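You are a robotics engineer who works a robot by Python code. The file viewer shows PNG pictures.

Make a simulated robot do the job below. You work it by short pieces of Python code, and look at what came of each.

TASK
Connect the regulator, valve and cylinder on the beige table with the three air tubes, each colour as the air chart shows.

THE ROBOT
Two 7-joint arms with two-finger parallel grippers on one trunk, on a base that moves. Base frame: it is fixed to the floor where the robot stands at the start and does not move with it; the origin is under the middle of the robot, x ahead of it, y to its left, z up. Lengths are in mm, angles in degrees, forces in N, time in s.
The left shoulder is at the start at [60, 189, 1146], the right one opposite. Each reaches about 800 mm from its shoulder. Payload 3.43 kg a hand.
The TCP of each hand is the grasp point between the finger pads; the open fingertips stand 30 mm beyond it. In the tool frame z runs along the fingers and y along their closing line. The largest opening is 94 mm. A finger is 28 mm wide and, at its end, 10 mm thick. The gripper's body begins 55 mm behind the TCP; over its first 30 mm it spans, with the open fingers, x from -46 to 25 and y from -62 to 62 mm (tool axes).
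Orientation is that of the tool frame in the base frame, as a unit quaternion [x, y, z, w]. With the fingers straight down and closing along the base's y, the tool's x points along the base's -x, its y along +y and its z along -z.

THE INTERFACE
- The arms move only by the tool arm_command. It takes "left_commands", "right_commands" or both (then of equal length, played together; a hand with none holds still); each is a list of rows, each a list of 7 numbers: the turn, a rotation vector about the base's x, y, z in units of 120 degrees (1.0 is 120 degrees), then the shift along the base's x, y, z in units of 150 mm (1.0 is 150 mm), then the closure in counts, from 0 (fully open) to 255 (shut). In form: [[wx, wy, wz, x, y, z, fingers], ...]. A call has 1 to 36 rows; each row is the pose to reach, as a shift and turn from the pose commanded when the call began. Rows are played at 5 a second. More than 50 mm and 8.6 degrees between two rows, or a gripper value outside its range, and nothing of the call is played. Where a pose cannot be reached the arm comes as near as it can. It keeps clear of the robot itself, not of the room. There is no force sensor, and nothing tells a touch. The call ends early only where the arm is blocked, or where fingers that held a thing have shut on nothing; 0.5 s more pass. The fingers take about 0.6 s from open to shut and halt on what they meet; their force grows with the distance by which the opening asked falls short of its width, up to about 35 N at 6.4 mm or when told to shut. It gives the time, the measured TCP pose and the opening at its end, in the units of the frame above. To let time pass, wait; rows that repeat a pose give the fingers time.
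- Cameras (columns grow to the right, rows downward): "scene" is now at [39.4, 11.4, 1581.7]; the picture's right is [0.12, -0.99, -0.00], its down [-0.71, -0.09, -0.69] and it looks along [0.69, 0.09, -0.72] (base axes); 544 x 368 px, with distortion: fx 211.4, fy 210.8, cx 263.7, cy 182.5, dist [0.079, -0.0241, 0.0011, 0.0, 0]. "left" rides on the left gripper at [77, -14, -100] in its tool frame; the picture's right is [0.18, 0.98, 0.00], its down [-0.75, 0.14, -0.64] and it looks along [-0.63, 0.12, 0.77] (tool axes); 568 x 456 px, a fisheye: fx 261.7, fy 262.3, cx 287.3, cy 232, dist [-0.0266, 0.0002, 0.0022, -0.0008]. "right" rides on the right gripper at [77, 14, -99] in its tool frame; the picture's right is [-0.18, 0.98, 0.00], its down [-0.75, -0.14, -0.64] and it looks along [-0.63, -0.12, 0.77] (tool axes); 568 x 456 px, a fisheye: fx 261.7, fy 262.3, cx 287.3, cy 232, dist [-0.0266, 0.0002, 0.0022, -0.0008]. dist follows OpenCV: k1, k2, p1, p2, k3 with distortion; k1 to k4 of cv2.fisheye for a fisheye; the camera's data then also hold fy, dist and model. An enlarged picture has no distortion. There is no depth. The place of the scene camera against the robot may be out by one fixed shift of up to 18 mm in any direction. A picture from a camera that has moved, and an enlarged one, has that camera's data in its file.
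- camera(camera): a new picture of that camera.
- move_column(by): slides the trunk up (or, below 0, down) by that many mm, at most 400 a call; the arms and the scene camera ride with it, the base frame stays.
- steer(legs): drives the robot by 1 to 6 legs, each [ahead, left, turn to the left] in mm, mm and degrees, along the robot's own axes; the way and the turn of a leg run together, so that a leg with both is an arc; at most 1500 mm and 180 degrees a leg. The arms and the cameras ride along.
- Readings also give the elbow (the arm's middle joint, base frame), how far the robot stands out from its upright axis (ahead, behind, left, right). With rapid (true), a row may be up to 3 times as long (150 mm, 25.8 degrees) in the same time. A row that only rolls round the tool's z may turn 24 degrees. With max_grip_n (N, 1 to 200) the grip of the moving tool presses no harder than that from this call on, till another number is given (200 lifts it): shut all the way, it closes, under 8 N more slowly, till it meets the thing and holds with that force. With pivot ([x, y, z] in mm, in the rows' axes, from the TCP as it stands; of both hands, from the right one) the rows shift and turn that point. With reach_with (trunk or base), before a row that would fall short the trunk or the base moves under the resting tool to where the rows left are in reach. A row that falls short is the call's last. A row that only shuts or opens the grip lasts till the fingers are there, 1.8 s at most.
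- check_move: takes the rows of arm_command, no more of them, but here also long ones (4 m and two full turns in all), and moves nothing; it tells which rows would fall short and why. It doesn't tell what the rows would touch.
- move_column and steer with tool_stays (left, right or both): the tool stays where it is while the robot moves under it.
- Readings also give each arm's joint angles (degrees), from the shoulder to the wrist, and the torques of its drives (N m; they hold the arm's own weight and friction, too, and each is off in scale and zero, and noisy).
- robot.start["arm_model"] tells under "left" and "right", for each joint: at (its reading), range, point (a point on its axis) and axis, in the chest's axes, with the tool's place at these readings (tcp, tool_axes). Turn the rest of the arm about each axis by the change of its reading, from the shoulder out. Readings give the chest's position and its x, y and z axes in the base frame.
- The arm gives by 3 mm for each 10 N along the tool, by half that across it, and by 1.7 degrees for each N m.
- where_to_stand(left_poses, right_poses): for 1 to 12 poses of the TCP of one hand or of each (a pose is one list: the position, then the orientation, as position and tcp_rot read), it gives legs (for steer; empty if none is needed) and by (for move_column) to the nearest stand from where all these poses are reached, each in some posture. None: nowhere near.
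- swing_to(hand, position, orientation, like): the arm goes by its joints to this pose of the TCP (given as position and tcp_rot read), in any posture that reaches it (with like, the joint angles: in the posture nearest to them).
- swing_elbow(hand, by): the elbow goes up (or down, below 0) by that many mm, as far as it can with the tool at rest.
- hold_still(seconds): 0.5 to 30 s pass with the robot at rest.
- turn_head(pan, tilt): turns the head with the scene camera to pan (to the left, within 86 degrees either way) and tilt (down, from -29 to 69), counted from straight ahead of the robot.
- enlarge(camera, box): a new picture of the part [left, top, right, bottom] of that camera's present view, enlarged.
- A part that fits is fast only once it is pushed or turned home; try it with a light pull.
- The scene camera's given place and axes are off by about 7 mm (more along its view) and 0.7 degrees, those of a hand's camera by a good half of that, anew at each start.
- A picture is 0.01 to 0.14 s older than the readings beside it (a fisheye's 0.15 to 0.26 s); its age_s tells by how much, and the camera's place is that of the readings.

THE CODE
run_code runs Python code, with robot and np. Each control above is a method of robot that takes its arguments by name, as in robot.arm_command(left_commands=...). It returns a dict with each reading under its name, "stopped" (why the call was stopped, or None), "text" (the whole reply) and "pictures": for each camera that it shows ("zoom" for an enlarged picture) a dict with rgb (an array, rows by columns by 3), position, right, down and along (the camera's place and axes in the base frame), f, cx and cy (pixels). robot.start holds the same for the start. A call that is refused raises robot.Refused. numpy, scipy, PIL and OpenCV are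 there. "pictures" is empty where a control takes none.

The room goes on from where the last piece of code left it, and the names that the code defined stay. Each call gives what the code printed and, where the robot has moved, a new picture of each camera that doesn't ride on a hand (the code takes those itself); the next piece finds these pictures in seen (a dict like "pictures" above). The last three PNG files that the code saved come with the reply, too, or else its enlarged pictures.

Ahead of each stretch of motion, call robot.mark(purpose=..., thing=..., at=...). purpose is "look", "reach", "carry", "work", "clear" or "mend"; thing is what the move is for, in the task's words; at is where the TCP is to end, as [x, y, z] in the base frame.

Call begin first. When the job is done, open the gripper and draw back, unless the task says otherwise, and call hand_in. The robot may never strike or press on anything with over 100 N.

Request:
begin()

```text
The code runs in /workdir/runs/start0.
time_s: 0.0
left_position: [340.2, 233.7, 1125.6]
left_tcp_rot: [0.001, 1.0, 0.0, 0.0]
left_gripper_width: 94.0
left_joint angles: [9.2, -4.3, 11.5, 117.8, 0.0, 55.0, -9.2]
left_joint torques: [-0.7, -5.62, -6.6, -4.4, 0.04, -0.02, 0.11]
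left_elbow: [101.0, 197.2, 1459.4]
right_position: [358.1, -387.9, 1055.0]
right_tcp_rot: [-0.001, 1.0, 0.0, 0.001]
right_gripper_width: 94.2
right_joint angles: [33.6, 18.5, 4.3, 113.1, 0.0, 44.1, -33.7]
right_joint torques: [-0.67, -5.88, -6.08, -5.59, -0.03, 0.07, -0.04]
right_elbow: [179.6, -267.8, 1430.5]
trunk travel left (down, up): [-718.0, 272.0]
robot x, y, heading: [1.3, -2.4, -0.2]
stands out: [413.0, 230.0, 296.0, 449.0]
chest position: [1.6, -1.3, 1146.6]
chest axes: [[1.0, 0.0, -0.0009], [0.0, 1.0, 0.0004], [0.0009, -0.0004, 1.0]]
head pan, tilt: [7.0, 46.0]
at 0 s; pictures: scene
```

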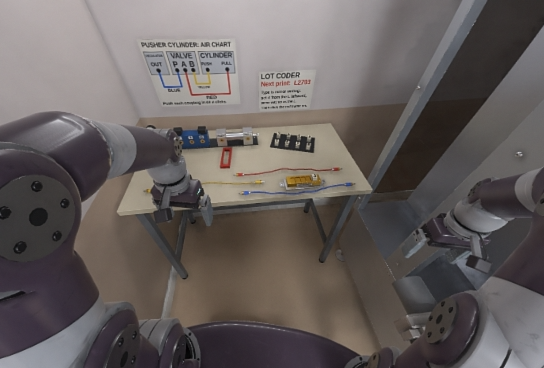

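```python
from PIL import Image
import json
def save(p,name):
    Image.fromarray(np.asarray(p['rgb']).astype(np.uint8)).save(name)
r=robot.enlarge(camera='scene',box=[130,30,250,115]); save(r['pictures']['zoom'],'chart.png')
print({k:v for k,v in r['pictures']['zoom'].items() if k!='rgb'}, r['pictures']['zoom']['rgb'].shape)
r=robot.enlarge(camera='scene',box=[160,110,280,190]); save(r['pictures']['zoom'],'dev.png')
r=robot.enlarge(camera='scene',box=[110,110,380,230]); save(r['pictures']['zoom'],'table.png')
print(robot.start.keys())
print(robot.start['arm_model'])
print({k:v for k,v in robot.start['pictures']['scene'].items() if k!='rgb'})
```

```text
{'position': array([  39.4,   11.4, 1581.7]), 'right': array([ 1.218e-01, -9.926e-01, -5.000e-04]), 'down': array([-0.7143, -0.0873, -0.6943]), 'along': array([ 0.6891,  0.085 , -0.7197]), 'f': 950.6, 'cx': 593.1, 'cy': 666.7, 'age_s': 0.08} (371, 544, 3)
dict_keys(['stopped', 'text', 'time_s', 'left_position', 'left_tcp_rot', 'left_gripper_width', 'left_joint angles', 'left_joint torques', 'left_elbow', 'right_position', 'right_tcp_rot', 'right_gripper_width', 'right_joint angles', 'right_joint torques', 'right_elbow', 'trunk travel left (down, up)', 'robot x, y, heading', 'stands out', 'chest position', 'chest axes', 'head pan, tilt', 'pictures', 'arm_model'])
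{'left': {'at': [9.2, -4.33, 11.47, 117.84, -0.01, 55.01, -9.21], 'range': [[-129.0, 129.0], [-18.0, 155.0], [-26.0, 95.0], [2.0, 147.0], [-164.0, 164.0], [-115.0, 55.0], [-172.0, 172.0]], 'point': [[59.1, 189.3, -99.6], [59.0, 189.3, 0.4], [47.0, 187.5, 158.7], [100.3, 196.2, 311.9], [190.0, 210.7, 290.8], [338.8, 234.8, 185.4], [338.9, 234.8, 115.4]], 'axis': [[-0.0009, 0.0004, 1.0], [-0.16, 0.9871, -0.0006], [-0.16, 0.9871, -0.0006], [-0.16, 0.9871, -0.0006], [-0.8092, -0.1308, 0.5728], [-0.1599, 0.9871, -0.0005], [-0.0009, 0.0004, 1.0]], 'slides': [False, False, False, False, False, False, False], 'tcp': [339.0, 234.7, -19.6], 'tool_axes': [[-1.0, 0.0001, -0.0009], [0.0001, 1.0, -0.0004], [0.0009, -0.0004, -1.0]]}, 'right': {'at': [33.65, 18.51, 4.28, 113.05, 0.03, 44.09, -33.68], 'range': [[-129.0, 129.0], [-18.0, 155.0], [-26.0, 95.0], [2.0, 147.0], [-164.0, 164.0], [-115.0, 55.0], [-172.0, 172.0]], 'point': [[59.1, -188.4, -99.5], [59.0, -188.3, 0.5], [100.8, -216.2, 151.1], [178.5, -267.9, 284.2], [249.4, -315.1, 246.3], [356.2, -386.2, 114.5], [356.3, -386.2, 44.5]], 'axis': [[0.0009, -0.0004, -1.0], [0.5541, 0.8325, 0.0001], [0.5541, 0.8325, 0.0001], [0.5541, 0.8325, 0.0001], [0.5806, -0.3863, -0.7167], [0.5544, 0.8322, 0.0005], [0.0021, -0.0008, -1.0]], 'slides': [False, False, False, False, False, False, False], 'tcp': [356.6, -386.3, -90.5], 'tool_axes': [[-1.0, -0.0003, -0.0021], [-0.0003, 1.0, -0.0008], [0.0021, -0.0008, -1.0]]}}
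{'position': array([  39.4,   11.4, 1581.7]), 'right': array([ 1.218e-01, -9.926e-01, -5.000e-04]), 'down': array([-0.7143, -0.0873, -0.6943]), 'along': array([ 0.6891,  0.085 , -0.7197]), 'f': 211.4, 'cx': 263.7, 'cy': 182.5, 'fy': 210.8, 'dist': array([ 0.079 , -0.0241,  0.0011,  0.    ,  0.    ]), 'model': 'radial', 'age_s': 0.08}
at 0 s; pictures: chart.png, dev.png, table.png
```

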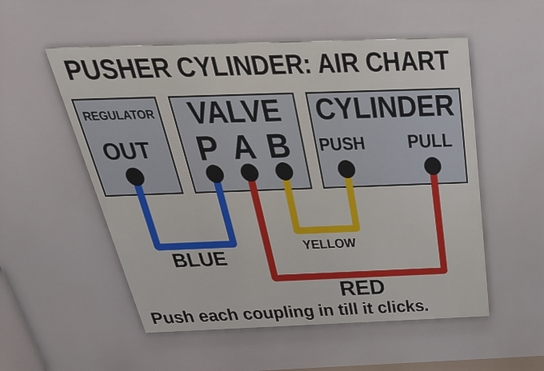

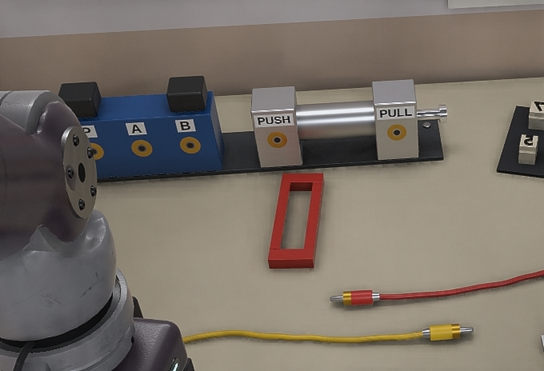

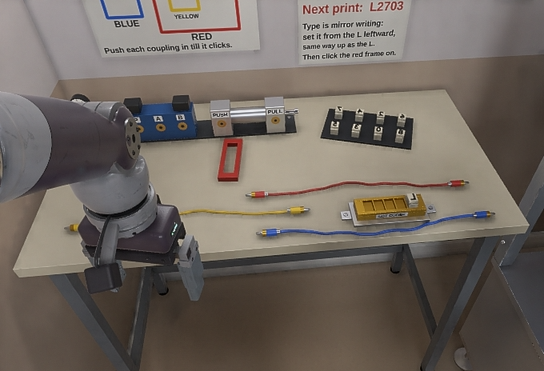

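```python
L0=robot.camera(camera='left')['pictures']['left']; save(L0,'l.png')
R0=robot.camera(camera='right')['pictures']['right']; save(R0,'r.png')
print({k:v for k,v in L0.items() if k!='rgb'})
print({k:v for k,v in R0.items() if k!='rgb'})
```

```text
{'position': array([ 265.4,  220.4, 1222.8]), 'right': array([-1.838e-01,  9.829e-01,  6.000e-04]), 'down': array([0.7533, 0.1404, 0.6426]), 'along': array([ 0.6316,  0.1185, -0.7662]), 'f': 261.7, 'cx': 287.3, 'cy': 232.0, 'fy': 262.3, 'dist': array([-0.0266,  0.0002,  0.0022, -0.0008]), 'model': 'fisheye', 'age_s': 0.183}
{'position': array([ 282.1, -373.7, 1154.3]), 'right': array([ 1.835e-01,  9.831e-01, -7.000e-04]), 'down': array([ 0.753 , -0.1401,  0.643 ]), 'along': array([ 0.632 , -0.1185, -0.7658]), 'f': 261.7, 'cx': 287.3, 'cy': 232.0, 'fy': 262.3, 'dist': array([-0.0266,  0.0002,  0.0022, -0.0008]), 'model': 'fisheye', 'age_s': 0.188}
at 0 s; pictures: l.png, r.png
```

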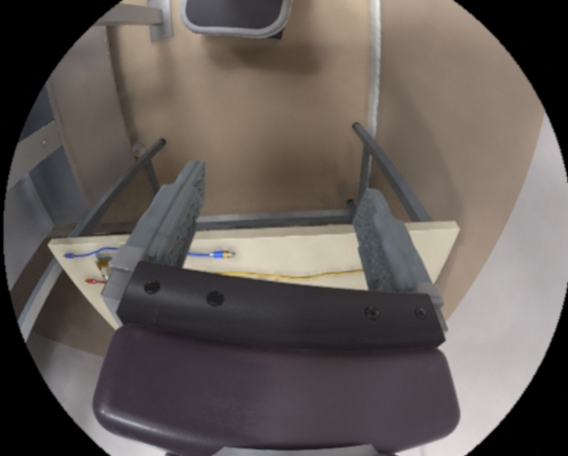

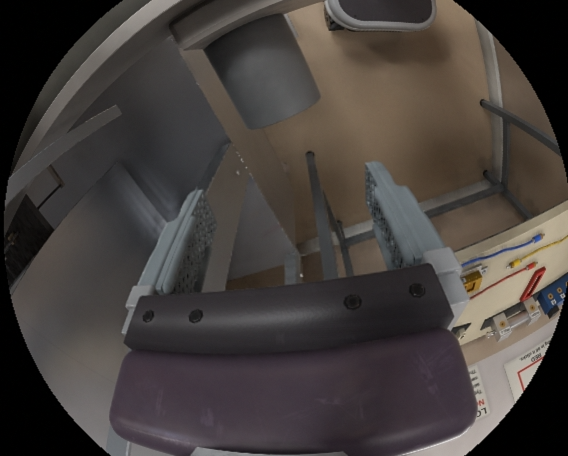

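```python
import cv2
from scipy.spatial.transform import Rotation as Rot
def KK(p): return np.array([[p['f'],0,p['cx']],[0,p.get('fy',p['f']),p['cy']],[0,0,1.]])
def ray(p,u,v):
    pt=np.array([[[u,v]]],float)
    m=p.get('model')
    if m=='fisheye': x,y=cv2.fisheye.undistortPoints(pt,KK(p),np.array(p['dist'],float))[0,0]
    elif m=='radial': x,y=cv2.undistortPointsIter(pt,KK(p),np.array(p['dist'],float),None,None,(3,100,1e-9))[0,0]
    else: x,y=(u-p['cx'])/p['f'],(v-p['cy'])/p.get('fy',p['f'])
    d=x*np.array(p['right'])+y*np.array(p['down'])+np.array(p['along'])
    return np.array(p['position'],float),d/np.linalg.norm(d)
def proj(p,P):
    d=np.array(P,float)-p['position']
    c=np.array([[[d@p['right'],d@p['down'],d@p['along']]]])
    m=p.get('model')
    if m=='fisheye': return cv2.fisheye.projectPoints(c,np.zeros(3),np.zeros(3),KK(p),np.array(p['dist'],float))[0][0,0]
    if m=='radial': return cv2.projectPoints(c,np.zeros(3),np.zeros(3),KK(p),np.array(p['dist'],float))[0][0,0]
    c=c[0,0]; return np.array([p['cx']+p['f']*c[0]/c[2],p['cy']+p.get('fy',p['f'])*c[1]/c[2]])
def onz(p,u,v,z):
    o,d=ray(p,u,v); return o+d*(z-o[2])/d[2]
def tri(*obs):
    A=np.zeros((3,3));b=np.zeros(3);rs=[ray(*o) for o in obs]
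    for o,d in rs:
        M=np.eye(3)-np.outer(d,d);A+=M;b+=M@o
    P=np.linalg.solve(A,b)
    return P,[round(float(np.linalg.norm(np.cross(P-o,d))),1) for o,d in rs]
def zoom(cam,box,name=None):
    z=robot.enlarge(camera=cam,box=[int(round(b)) for b in box])['pictures']['zoom']
    if name: save(z,name)
    return z
np.set_printoptions(precision=1,suppress=True)
S0=robot.start['pictures']['scene']
Z1=zoom('scene',[225,160,305,210],'a.png')
Z2=zoom('left',[180,225,280,295],'b.png')
Z3=zoom('right',[460,215,568,345],'c.png')
```

```text
at 0 s; pictures: a.png, b.png, c.png
```

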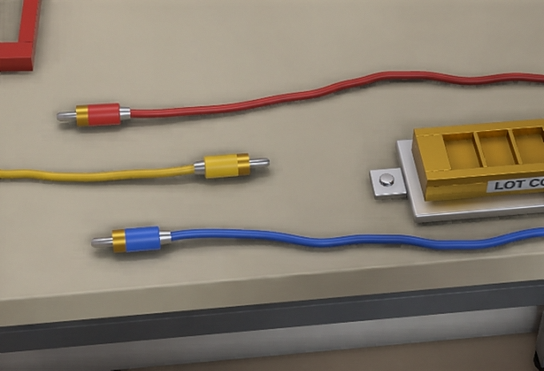

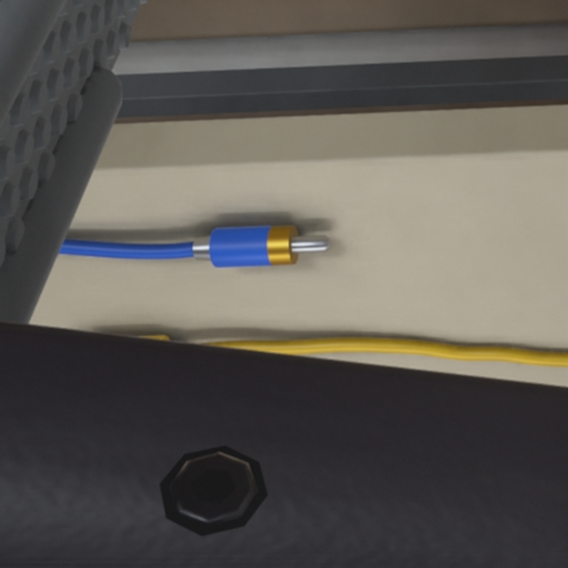

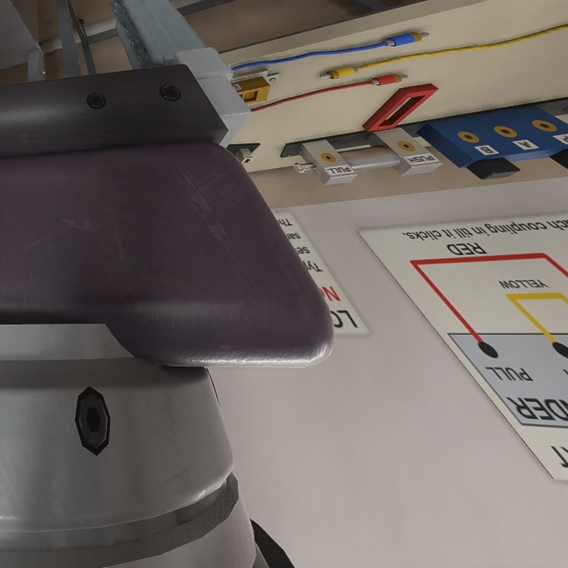

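```python
print('blue tip',tri((Z1,91,242),(Z2,329,245),(Z3,428,35)))
print('blue rear',tri((Z1,171,237),(Z2,193,249),(Z3,385,43)))
print('red tip',tri((Z1,57,117),(Z3,408,76)))
print('yel tip',tri((Z1,270,162),(Z3,320,77)))
Z4=zoom('scene',[170,115,260,175],'a.png')
Z5=zoom('right',[500,265,568,335],'b.png')
Z6=zoom('scene',[290,150,380,210],'c.png')
```

```text
blue tip (array([647.1, 191.8, 859.3]), [9.6, 8.2, 3.0])
blue rear (array([657.6, 140.7, 858.9]), [9.2, 7.3, 2.8])
red tip (array([773.1, 253.5, 850. ]), [0.4, 0.4])
yel tip (array([746.7,  93.8, 849.7]), [0.4, 0.4])
at 0 s; pictures: a.png, b.png, c.png
```

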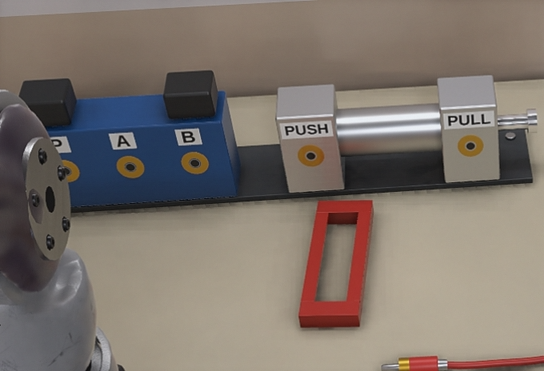

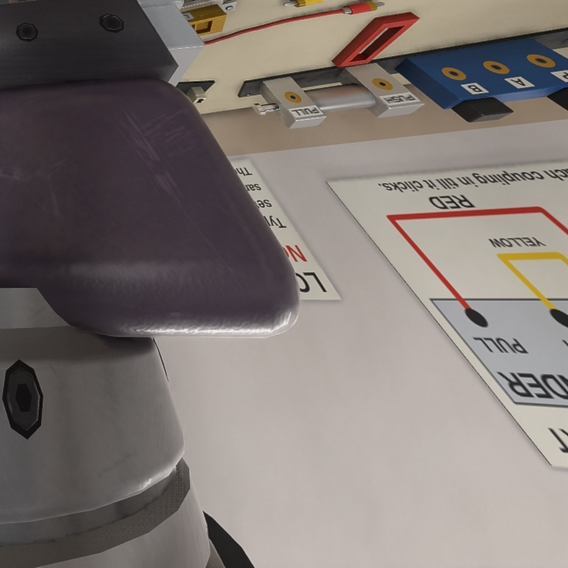

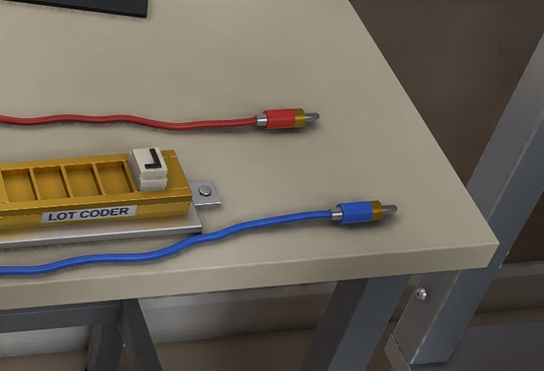

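```python
for n,a,b in [('PULL',(470,146),(294,97)),('PUSH',(310.5,156),(383,85)),('B',(195,163),(454,73)),('A',(130,167),(496,67)),('P',(66,171),(543,61))]:
    print(n,tri((Z4,*a),(Z5,*b)))
print('blue tip LR',tri((Z2,329,245),(Z3,428,35)),'SL',tri((Z1,91,242),(Z2,329,245)),'SR',tri((Z1,91,242),(Z3,428,35)))
for n,uv in [('fl',(117,211)),('fr',(372,189)),('br',(330,123))]:
    print(n,onz(S0,*uv,845))
print('table corner L cam',onz(L0,459,228,845),onz(L0,48,245,845))
def topdown(p,z,x0,x1,y0,y1,s=1.0):
    xs=np.arange(x1,x0,-1/s);ys=np.arange(y1,y0,-1/s)
    X,Y=np.meshgrid(xs,ys,indexing='ij')
    P=np.stack([X,Y,np.full_like(X,z)],-1).reshape(-1,3)-p['position']
    c=np.stack([P@p['right'],P@p['down'],P@p['along']],-1)[None]
    m=p.get('model')
    if m=='fisheye': uv=cv2.fisheye.projectPoints(c,np.zeros(3),np.zeros(3),KK(p),np.array(p['dist'],float))[0]
    else: uv=cv2.projectPoints(c,np.zeros(3),np.zeros(3),KK(p),np.array(p.get('dist',[0]*5),float))[0]
    uv=uv.reshape(len(xs),len(ys),2).astype(np.float32)
    im=cv2.remap(np.asarray(p['rgb']).astype(np.uint8),uv[...,0],uv[...,1],cv2.INTER_CUBIC)
    for x in range(int(np.ceil(x0/100)*100),int(x1),100):
        r=int((x1-x)*s);cv2.line(im,(0,r),(im.shape[1],r),(0,255,0),1);cv2.putText(im,str(x),(2,r-2),0,.4,(0,255,255))
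    for y in range(int(np.ceil(y0/100)*100),int(y1),100):
        r=int((y1-y)*s);cv2.line(im,(r,0),(r,im.shape[0]),(0,255,0),1);cv2.putText(im,str(y),(r+2,12),0,.4,(0,255,255))
    return im
ZT=zoom('scene',[110,100,380,230])
Image.fromarray(topdown(ZT,848,500,1250,-450,850,0.9)).save('a.png')
Image.fromarray(topdown(S0,0,-200,1600,-1200,1200,0.4)).save('b.png')
Image.fromarray(S0['rgb']).resize((1360,920),Image.LANCZOS).save('c.png')
```

```text
PULL (array([1035.6,  225.3,  886.8]), [1.8, 1.8])
PUSH (array([1005. ,  368.5,  886.2]), [0.5, 0.5])
B (array([981.8, 471.9, 884.1]), [2.0, 2.0])
A (array([970.3, 529.5, 883.3]), [1.6, 1.6])
P (array([954.3, 583.5, 885.5]), [1.6, 1.6])
blue tip LR (array([644.3, 184.5, 860.1]), [2.1, 2.1]) SL (array([614.1, 189.7, 893.7]), [5.7, 5.7]) SR (array([657.9, 203.9, 851. ]), [0.6, 0.6])
fl [506.9 685.4 845. ]
fr [ 764.3 -403.2  845. ]
br [1336.1 -266.   845. ]
table corner L cam [495.8 650.4 845. ] [ 757.  -412.2  845. ]
at 0 s; pictures: a.png, b.png, c.png
```

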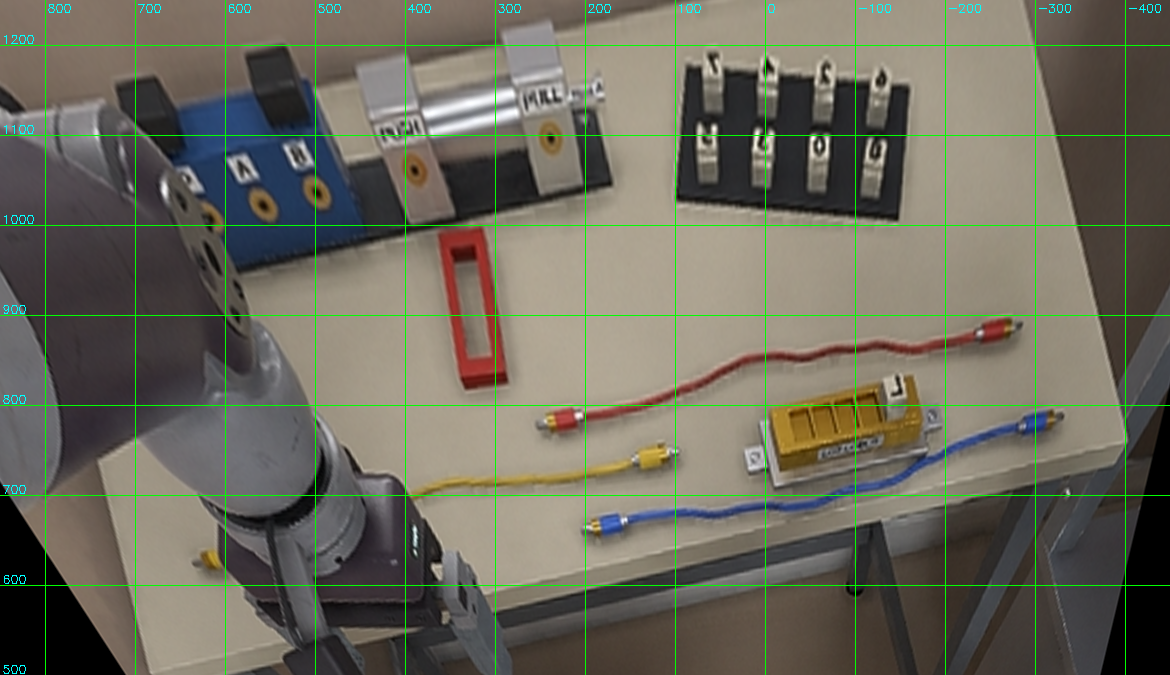

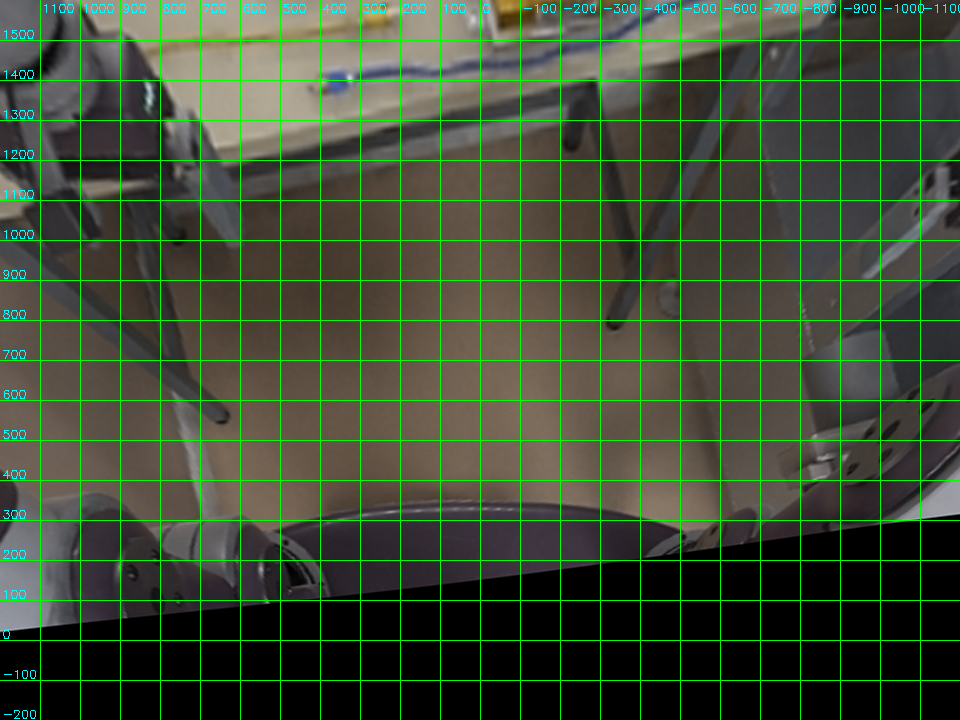

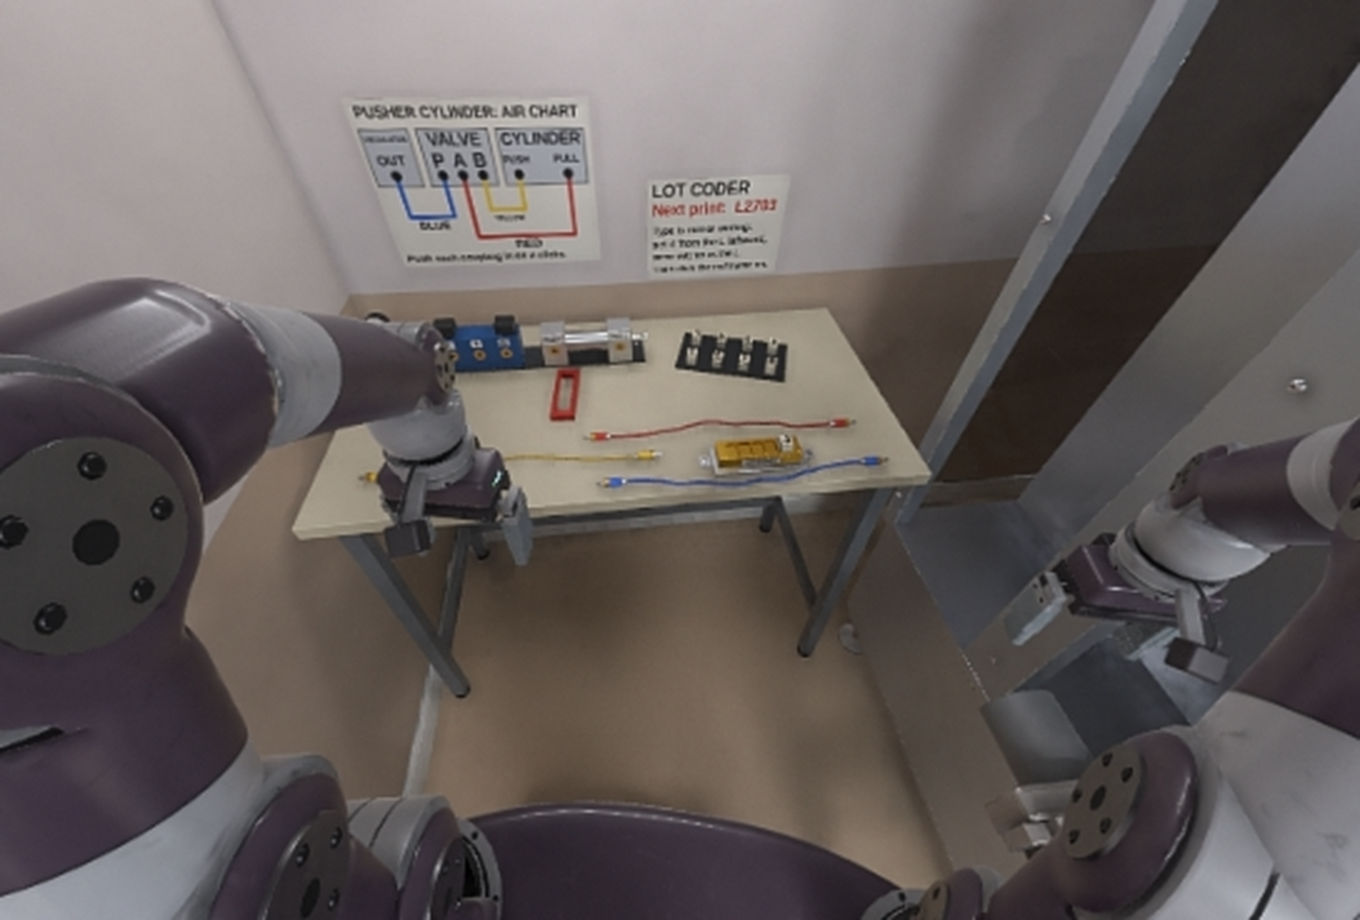

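```python
Za=zoom('scene',[180,185,240,235],'a.png')
Zb=zoom('right',[340,150,470,290],'b.png')
Zc=zoom('left',[130,0,330,110],'c.png')
th=np.radians(13.4);U=np.array([np.cos(th),np.sin(th),0]);V=np.array([-np.sin(th),np.cos(th),0]);W=np.array([0,0,1.])
def T(P): P=np.array(P,float); return np.array([P@U,P@V,P[2]])
def B(a,l,z): return a*U+l*V+z*W
def ona(p,u,v,a):
    o,d=ray(p,u,v); return o+d*(a-o@U)/(d@U)
for n,uv in [('valve top r',(222,122)),('valve bot r',(236,194)),('sol top',(190,92)),('sol bot',(192,117)),('push top',(305,118)),('push bot',(316,191)),('pull top',(467,107)),('pull bot',(472,181)),('plate bot',(400,192)),('PUSH',(310.5,156))]:
    print(n,T(ona(Z4,*uv,1063)))
print(tri((L0,282,30),(R0,328,22)), onz(L0,235,36,0),onz(L0,235,36,300))
```

```text
valve top r [1063.   197.8  928.7]
valve bot r [1063.   199.7  850. ]
sol top [1063.   219.3  960.9]
sol bot [1063.   222.7  935.7]
push top [1063.   124.4  927.5]
push bot [1063.   125.7  847.3]
pull top [1063.   -21.5  928.4]
pull bot [1063.   -21.7  846.8]
plate bot [1063.    47.4  839.7]
PUSH [1063.   125.2  886.7]
(array([    7.3,   116.9, -1856. ]), [11.2, 11.2]) [221.8 -18.9   0. ] [232.5  39.8 300. ]
at 0 s; pictures: a.png, b.png, c.png
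```

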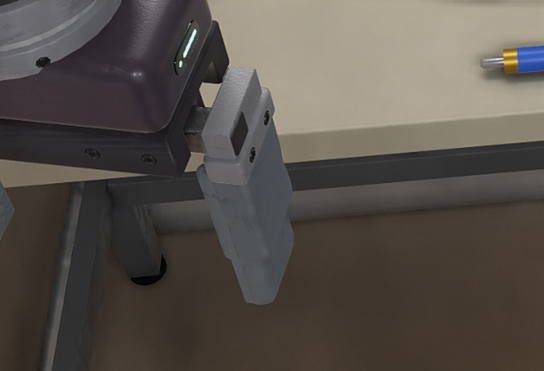

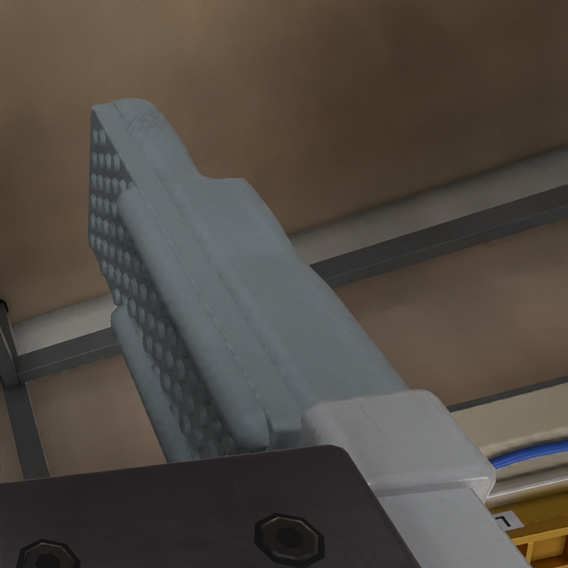

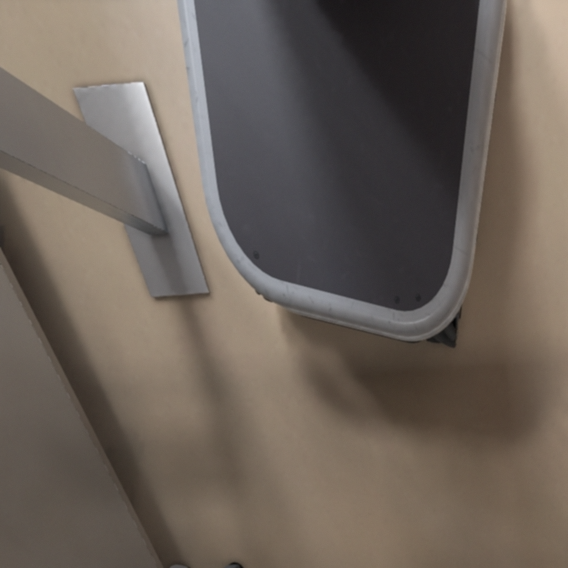

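```python
st=robot.start
def pose(r,h): return np.array(r[h+'_position'],float),Rot.from_quat(r[h+'_tcp_rot'])
def toolplane(p,u,v,ps,axis,val):
    o,d=ray(p,u,v);o=ps[1].inv().apply(o-ps[0]);d=ps[1].inv().apply(d);return o+d*(val-o[axis])/d[axis]
for uv in [(92,109),(90,243),(115,310),(135,185),(120,205),(268,447)]:
    print(uv,toolplane(Zb,*uv,pose(st,'right'),1,47))
print('post',onz(Zc,165,233,0),onz(Zc,145,162,0))
print('base',onz(Zc,440,335,250),onz(Zc,235,275,250),onz(Zc,456,346,0))
print('coupling',[T(onz(Z2,u,v,852)) for u,v in [(329,245),(296,245),(268,246),(212,247),(193,249),(240,227),(240,267)]])
print('coupling',[T(onz(Z1,u,v,852)) for u,v in [(91,242),(113,241),(126,240),(160,238),(171,237),(143,227),(143,251)]])
def Rtool(yaw,tilt):
    # yaw: base heading in which the coupling points; tilt: fingers lean toward that heading
    return Rot.from_euler('z',yaw,degrees=True)*Rot.from_euler('y',-tilt,degrees=True)*Rot.from_quat([0,1,0,0])
print(Rtool(0,20).as_matrix().round(2).tolist())
def tcp_for(P,yaw,tilt,zt=24):
    R=Rtool(yaw,tilt);return np.array(P)-R.apply([0,0,zt]),R
def pl(ps): return [float(x) for x in ps[0]]+[float(x) for x in ps[1].as_quat()]
for tilt in (0,15,25):
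    Lp=[pl(tcp_for(B(750,450,850),103,tilt)),pl(tcp_for(B(1043,231,886),13.4,tilt)),pl(tcp_for(B(810,43,850),103,tilt)),pl(tcp_for(B(1043,290,886),13.4,tilt)),pl(tcp_for(B(690,18,850),103,tilt)),pl(tcp_for(B(1043,450,886),13.4,tilt))]
    Rp=[pl(tcp_for(B(750,-56,850),-77,tilt)),pl(tcp_for(B(1043,125,886),13.4,tilt)),pl(tcp_for(B(800,-458,850),-77,tilt)),pl(tcp_for(B(1043,-21,886),13.4,tilt)),pl(tcp_for(B(690,-479,850),-77,tilt)),pl(tcp_for(B(1043,346,886),13.4,tilt))]
    for sl in (slice(0,2),slice(0,4),slice(0,6)):
        r=robot.where_to_stand(left_poses=Lp[sl],right_poses=Rp[sl]);print(tilt,sl,r['text'][:300])
```

```text
(92, 109) [ 7.6 47.  34.3]
(90, 243) [-20.4  47.   34.3]
(115, 310) [-22.4  47.   15.6]
(135, 185) [ 7.7 47.   8. ]
(120, 205) [-0.2 47.  15.2]
(268, 447) [  4.9  47.  -41.5]
post [ 157.7 -381.6    0. ] [  76.7 -394.2    0. ]
base [214.1 164.3 250. ] [ 205.5 -162.   250. ] [211.5 185.9   0. ]
coupling [array([674.6,  28.4, 852. ]), array([674. ,  15.7, 852. ]), array([674. ,   4.8, 852. ]), array([673.4, -16.9, 852. ]), array([674.2, -24.4, 852. ]), array([663.3,  -3.7, 852. ]), array([684.9,  -8.5, 852. ])]
coupling [array([685.6,  46. , 852. ]), array([684.8,  31.3, 852. ]), array([684.8,  22.6, 852. ]), array([684. ,  -0.1, 852. ]), array([684. ,  -7.5, 852. ]), array([695.1,  10.7, 852. ]), array([673.8,  11.8, 852. ])]
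[[-0.94, 0.0, 0.34], [0.0, 1.0, 0.0], [-0.34, 0.0, -0.94]]
0 slice(0, 2, None) legs: [[525.0, 300.0, 0.0]]
by: 100.0
0 slice(0, 4, None) legs: [[525.0, 225.0, 0.0]]
by: 0.0
0 slice(0, 6, None) legs: None
by: None
15 slice(0, 2, None) legs: [[450.0, 225.0, 0.0], [0.0, 0.0, 15.0]]
by: 0.0
15 slice(0, 4, None) legs: [[450.0, 225.0, 0.0], [0.0, 0.0, 15.0]]
by: 0.0
15 slice(0, 6, None) legs: None
by: None
25 slice(0, 2, None) legs: [[450.0, 300.0, 0.0]]
by: 100.0
25 slice(0, 4, None) legs: [[450.0, 225.0, 0.0]]
by: 0.0
25 slice(0, 6, None) legs: None
by: None
at 0 s; pictures: scene
```

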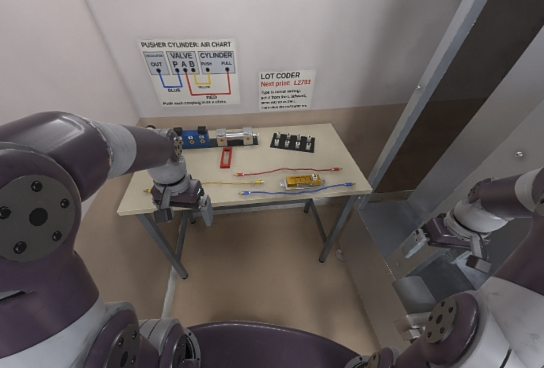

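```python
robot.mark(purpose='reach',thing='blue air tube',at=[float(x) for x in B(690,234,1125)])
r=robot.steer(legs=[[348,41,13.5]])
print(r['text']); last=r
S1=robot.camera(camera='scene')['pictures']['scene']
Image.fromarray(S1['rgb']).resize((1360,920),Image.LANCZOS).save('c.png')
rl=robot.camera(camera='left');L1=rl['pictures']['left'];save(L1,'l.png')
R1=robot.camera(camera='right')['pictures']['right'];save(R1,'r.png')
print(rl.keys())
```

```text
time_s: 2.9
left_position: [609.4, 389.8, 1125.6]
left_tcp_rot: [-0.119, 0.993, 0.001, -0.001]
left_gripper_width: 94.0
left_joint angles: [9.2, -4.3, 11.5, 117.8, 0.0, 55.1, -9.2]
left_joint torques: [-0.56, -6.01, -6.3, -3.92, -0.01, -0.06, 0.02]
left_elbow: [385.9, 294.0, 1456.2]
right_position: [773.9, -209.3, 1054.2]
right_tcp_rot: [-0.12, 0.993, 0.0, -0.001]
right_gripper_width: 94.2
right_joint angles: [33.6, 18.5, 4.3, 113.0, 0.0, 44.1, -33.6]
right_joint torques: [-0.35, -5.96, -6.14, -5.59, -0.01, 0.01, -0.06]
right_elbow: [566.1, -136.7, 1429.9]
trunk travel left (down, up): [-718.0, 272.0]
robot x, y, heading: [334.8, 83.0, 13.9]
stands out: [412.0, 236.0, 296.0, 449.0]
chest position: [335.0, 82.2, 1145.0]
chest axes: [[0.9713, 0.2377, -0.0005], [-0.2377, 0.9713, 0.0005], [0.0006, -0.0004, 1.0]]
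head pan, tilt: [7.0, 46.0]
dict_keys(['stopped', 'text', 'taken', 'pictures'])
at 3 s; pictures: scene, c.png, l.png, r.png
```

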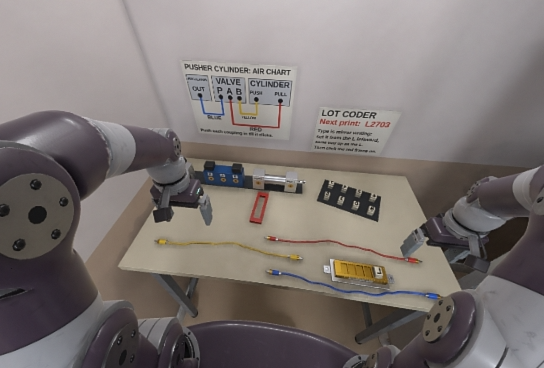

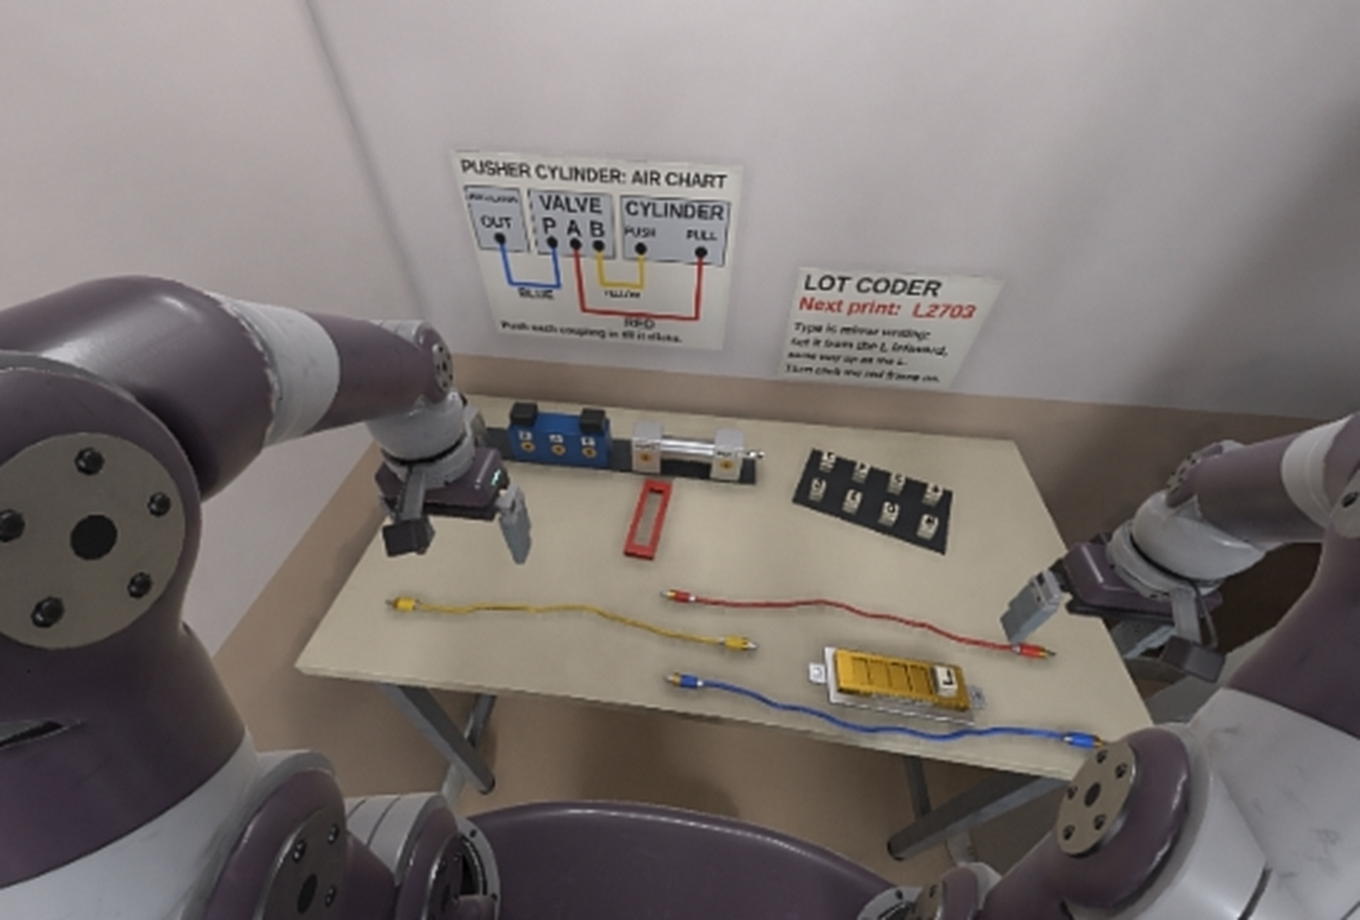

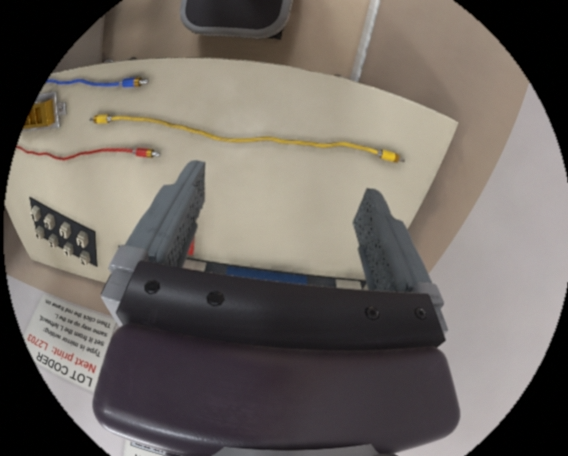

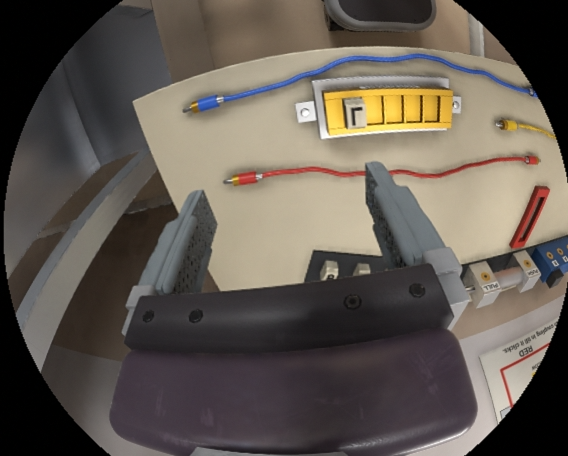

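```python
def full(cam): return robot.camera(camera=cam)['pictures'][cam]
def zoomat(cam,p,P,half,name=None):
    c=proj(p,P);d=np.linalg.norm(np.array(P)-p['position']);h=max(half/d*p['f'],14)
    H,Wd=p['rgb'].shape[:2]
    hx=h*(1.47 if cam=='scene' else 1)
    z=zoom(cam,[max(0,c[0]-hx),max(0,c[1]-h),min(Wd,c[0]+hx),min(H,c[1]+h)],name)
    z['cam']=cam;z['base']={k:np.array(p[k]) for k in('position','right','down','along')}
    return z
def sheet(zs,name,cols=3,w=568):
    rows=(len(zs)+cols-1)//cols;h=max(np.asarray(z['rgb'] if isinstance(z,dict) else z).shape[0] for z in zs)
    im=np.zeros((rows*h,cols*w,3),np.uint8)
    for i,z in enumerate(zs):
        a=np.asarray(z['rgb'] if isinstance(z,dict) else z);im[i//cols*h:i//cols*h+a.shape[0],i%cols*w:i%cols*w+a.shape[1]]=a
    Image.fromarray(im).save(name)
G={'bL':onz(S1,275,272.5,850),'bR':onz(S1,432,296,850),'rL':onz(S1,273,238.5,850),'rR':onz(S1,413,260,850),'yL':onz(S1,162,241.5,850),'yR':onz(S1,295,257,850),
'PULL':B(1062,-25,886),'PUSH':B(1062,120,886),'B':B(1062,228,886),'A':B(1062,285,886),'P':B(1062,342,886)}
for k in G: print(k,T(G[k]))
ZS={k:zoomat('scene',S1,G[k],45) for k in G}
ZL={k:zoomat('left',L1,G[k],55) for k in ['bL','rL','yL','yR']}
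ZR={k:zoomat('right',R1,G[k],55) for k in ['bR','rR','rL','yR','PULL','PUSH']}
sheet(list(ZS.values()),'a.png');sheet(list(ZL.values()),'b.png',2);sheet(list(ZR.values()),'c.png')
print({k:v for k,v in ZR['PUSH'].items() if k!='rgb'})
print(rl['text'],rl['taken'])
```

```text
bL [668.5  12.7 850. ]
bR [ 668.8 -468.9  850. ]
rL [792.8  31.5 850. ]
rR [ 779.6 -454.2  850. ]
yL [731.4 441.3 850. ]
yR [731.2 -53.  850. ]
PULL [1062.  -25.  886.]
PUSH [1062.  120.  886.]
B [1062.  228.  886.]
A [1062.  285.  886.]
P [1062.  342.  886.]
{'position': array([ 695.8, -213.4, 1153.4]), 'right': array([-0.1,  1. , -0. ]), 'down': array([0.8, 0. , 0.6]), 'along': array([ 0.6,  0. , -0.8]), 'f': 1122.5, 'cx': -1233.6, 'cy': 27.4, 'age_s': 0.189, 'cam': 'right', 'base': {'position': array([ 695.8, -213.4, 1153.4]), 'right': array([-0.1,  1. , -0. ]), 'down': array([0.8, 0. , 0.6]), 'along': array([ 0.6,  0. , -0.8])}}
taken
at 3 s; pictures: a.png, b.png, c.png
```

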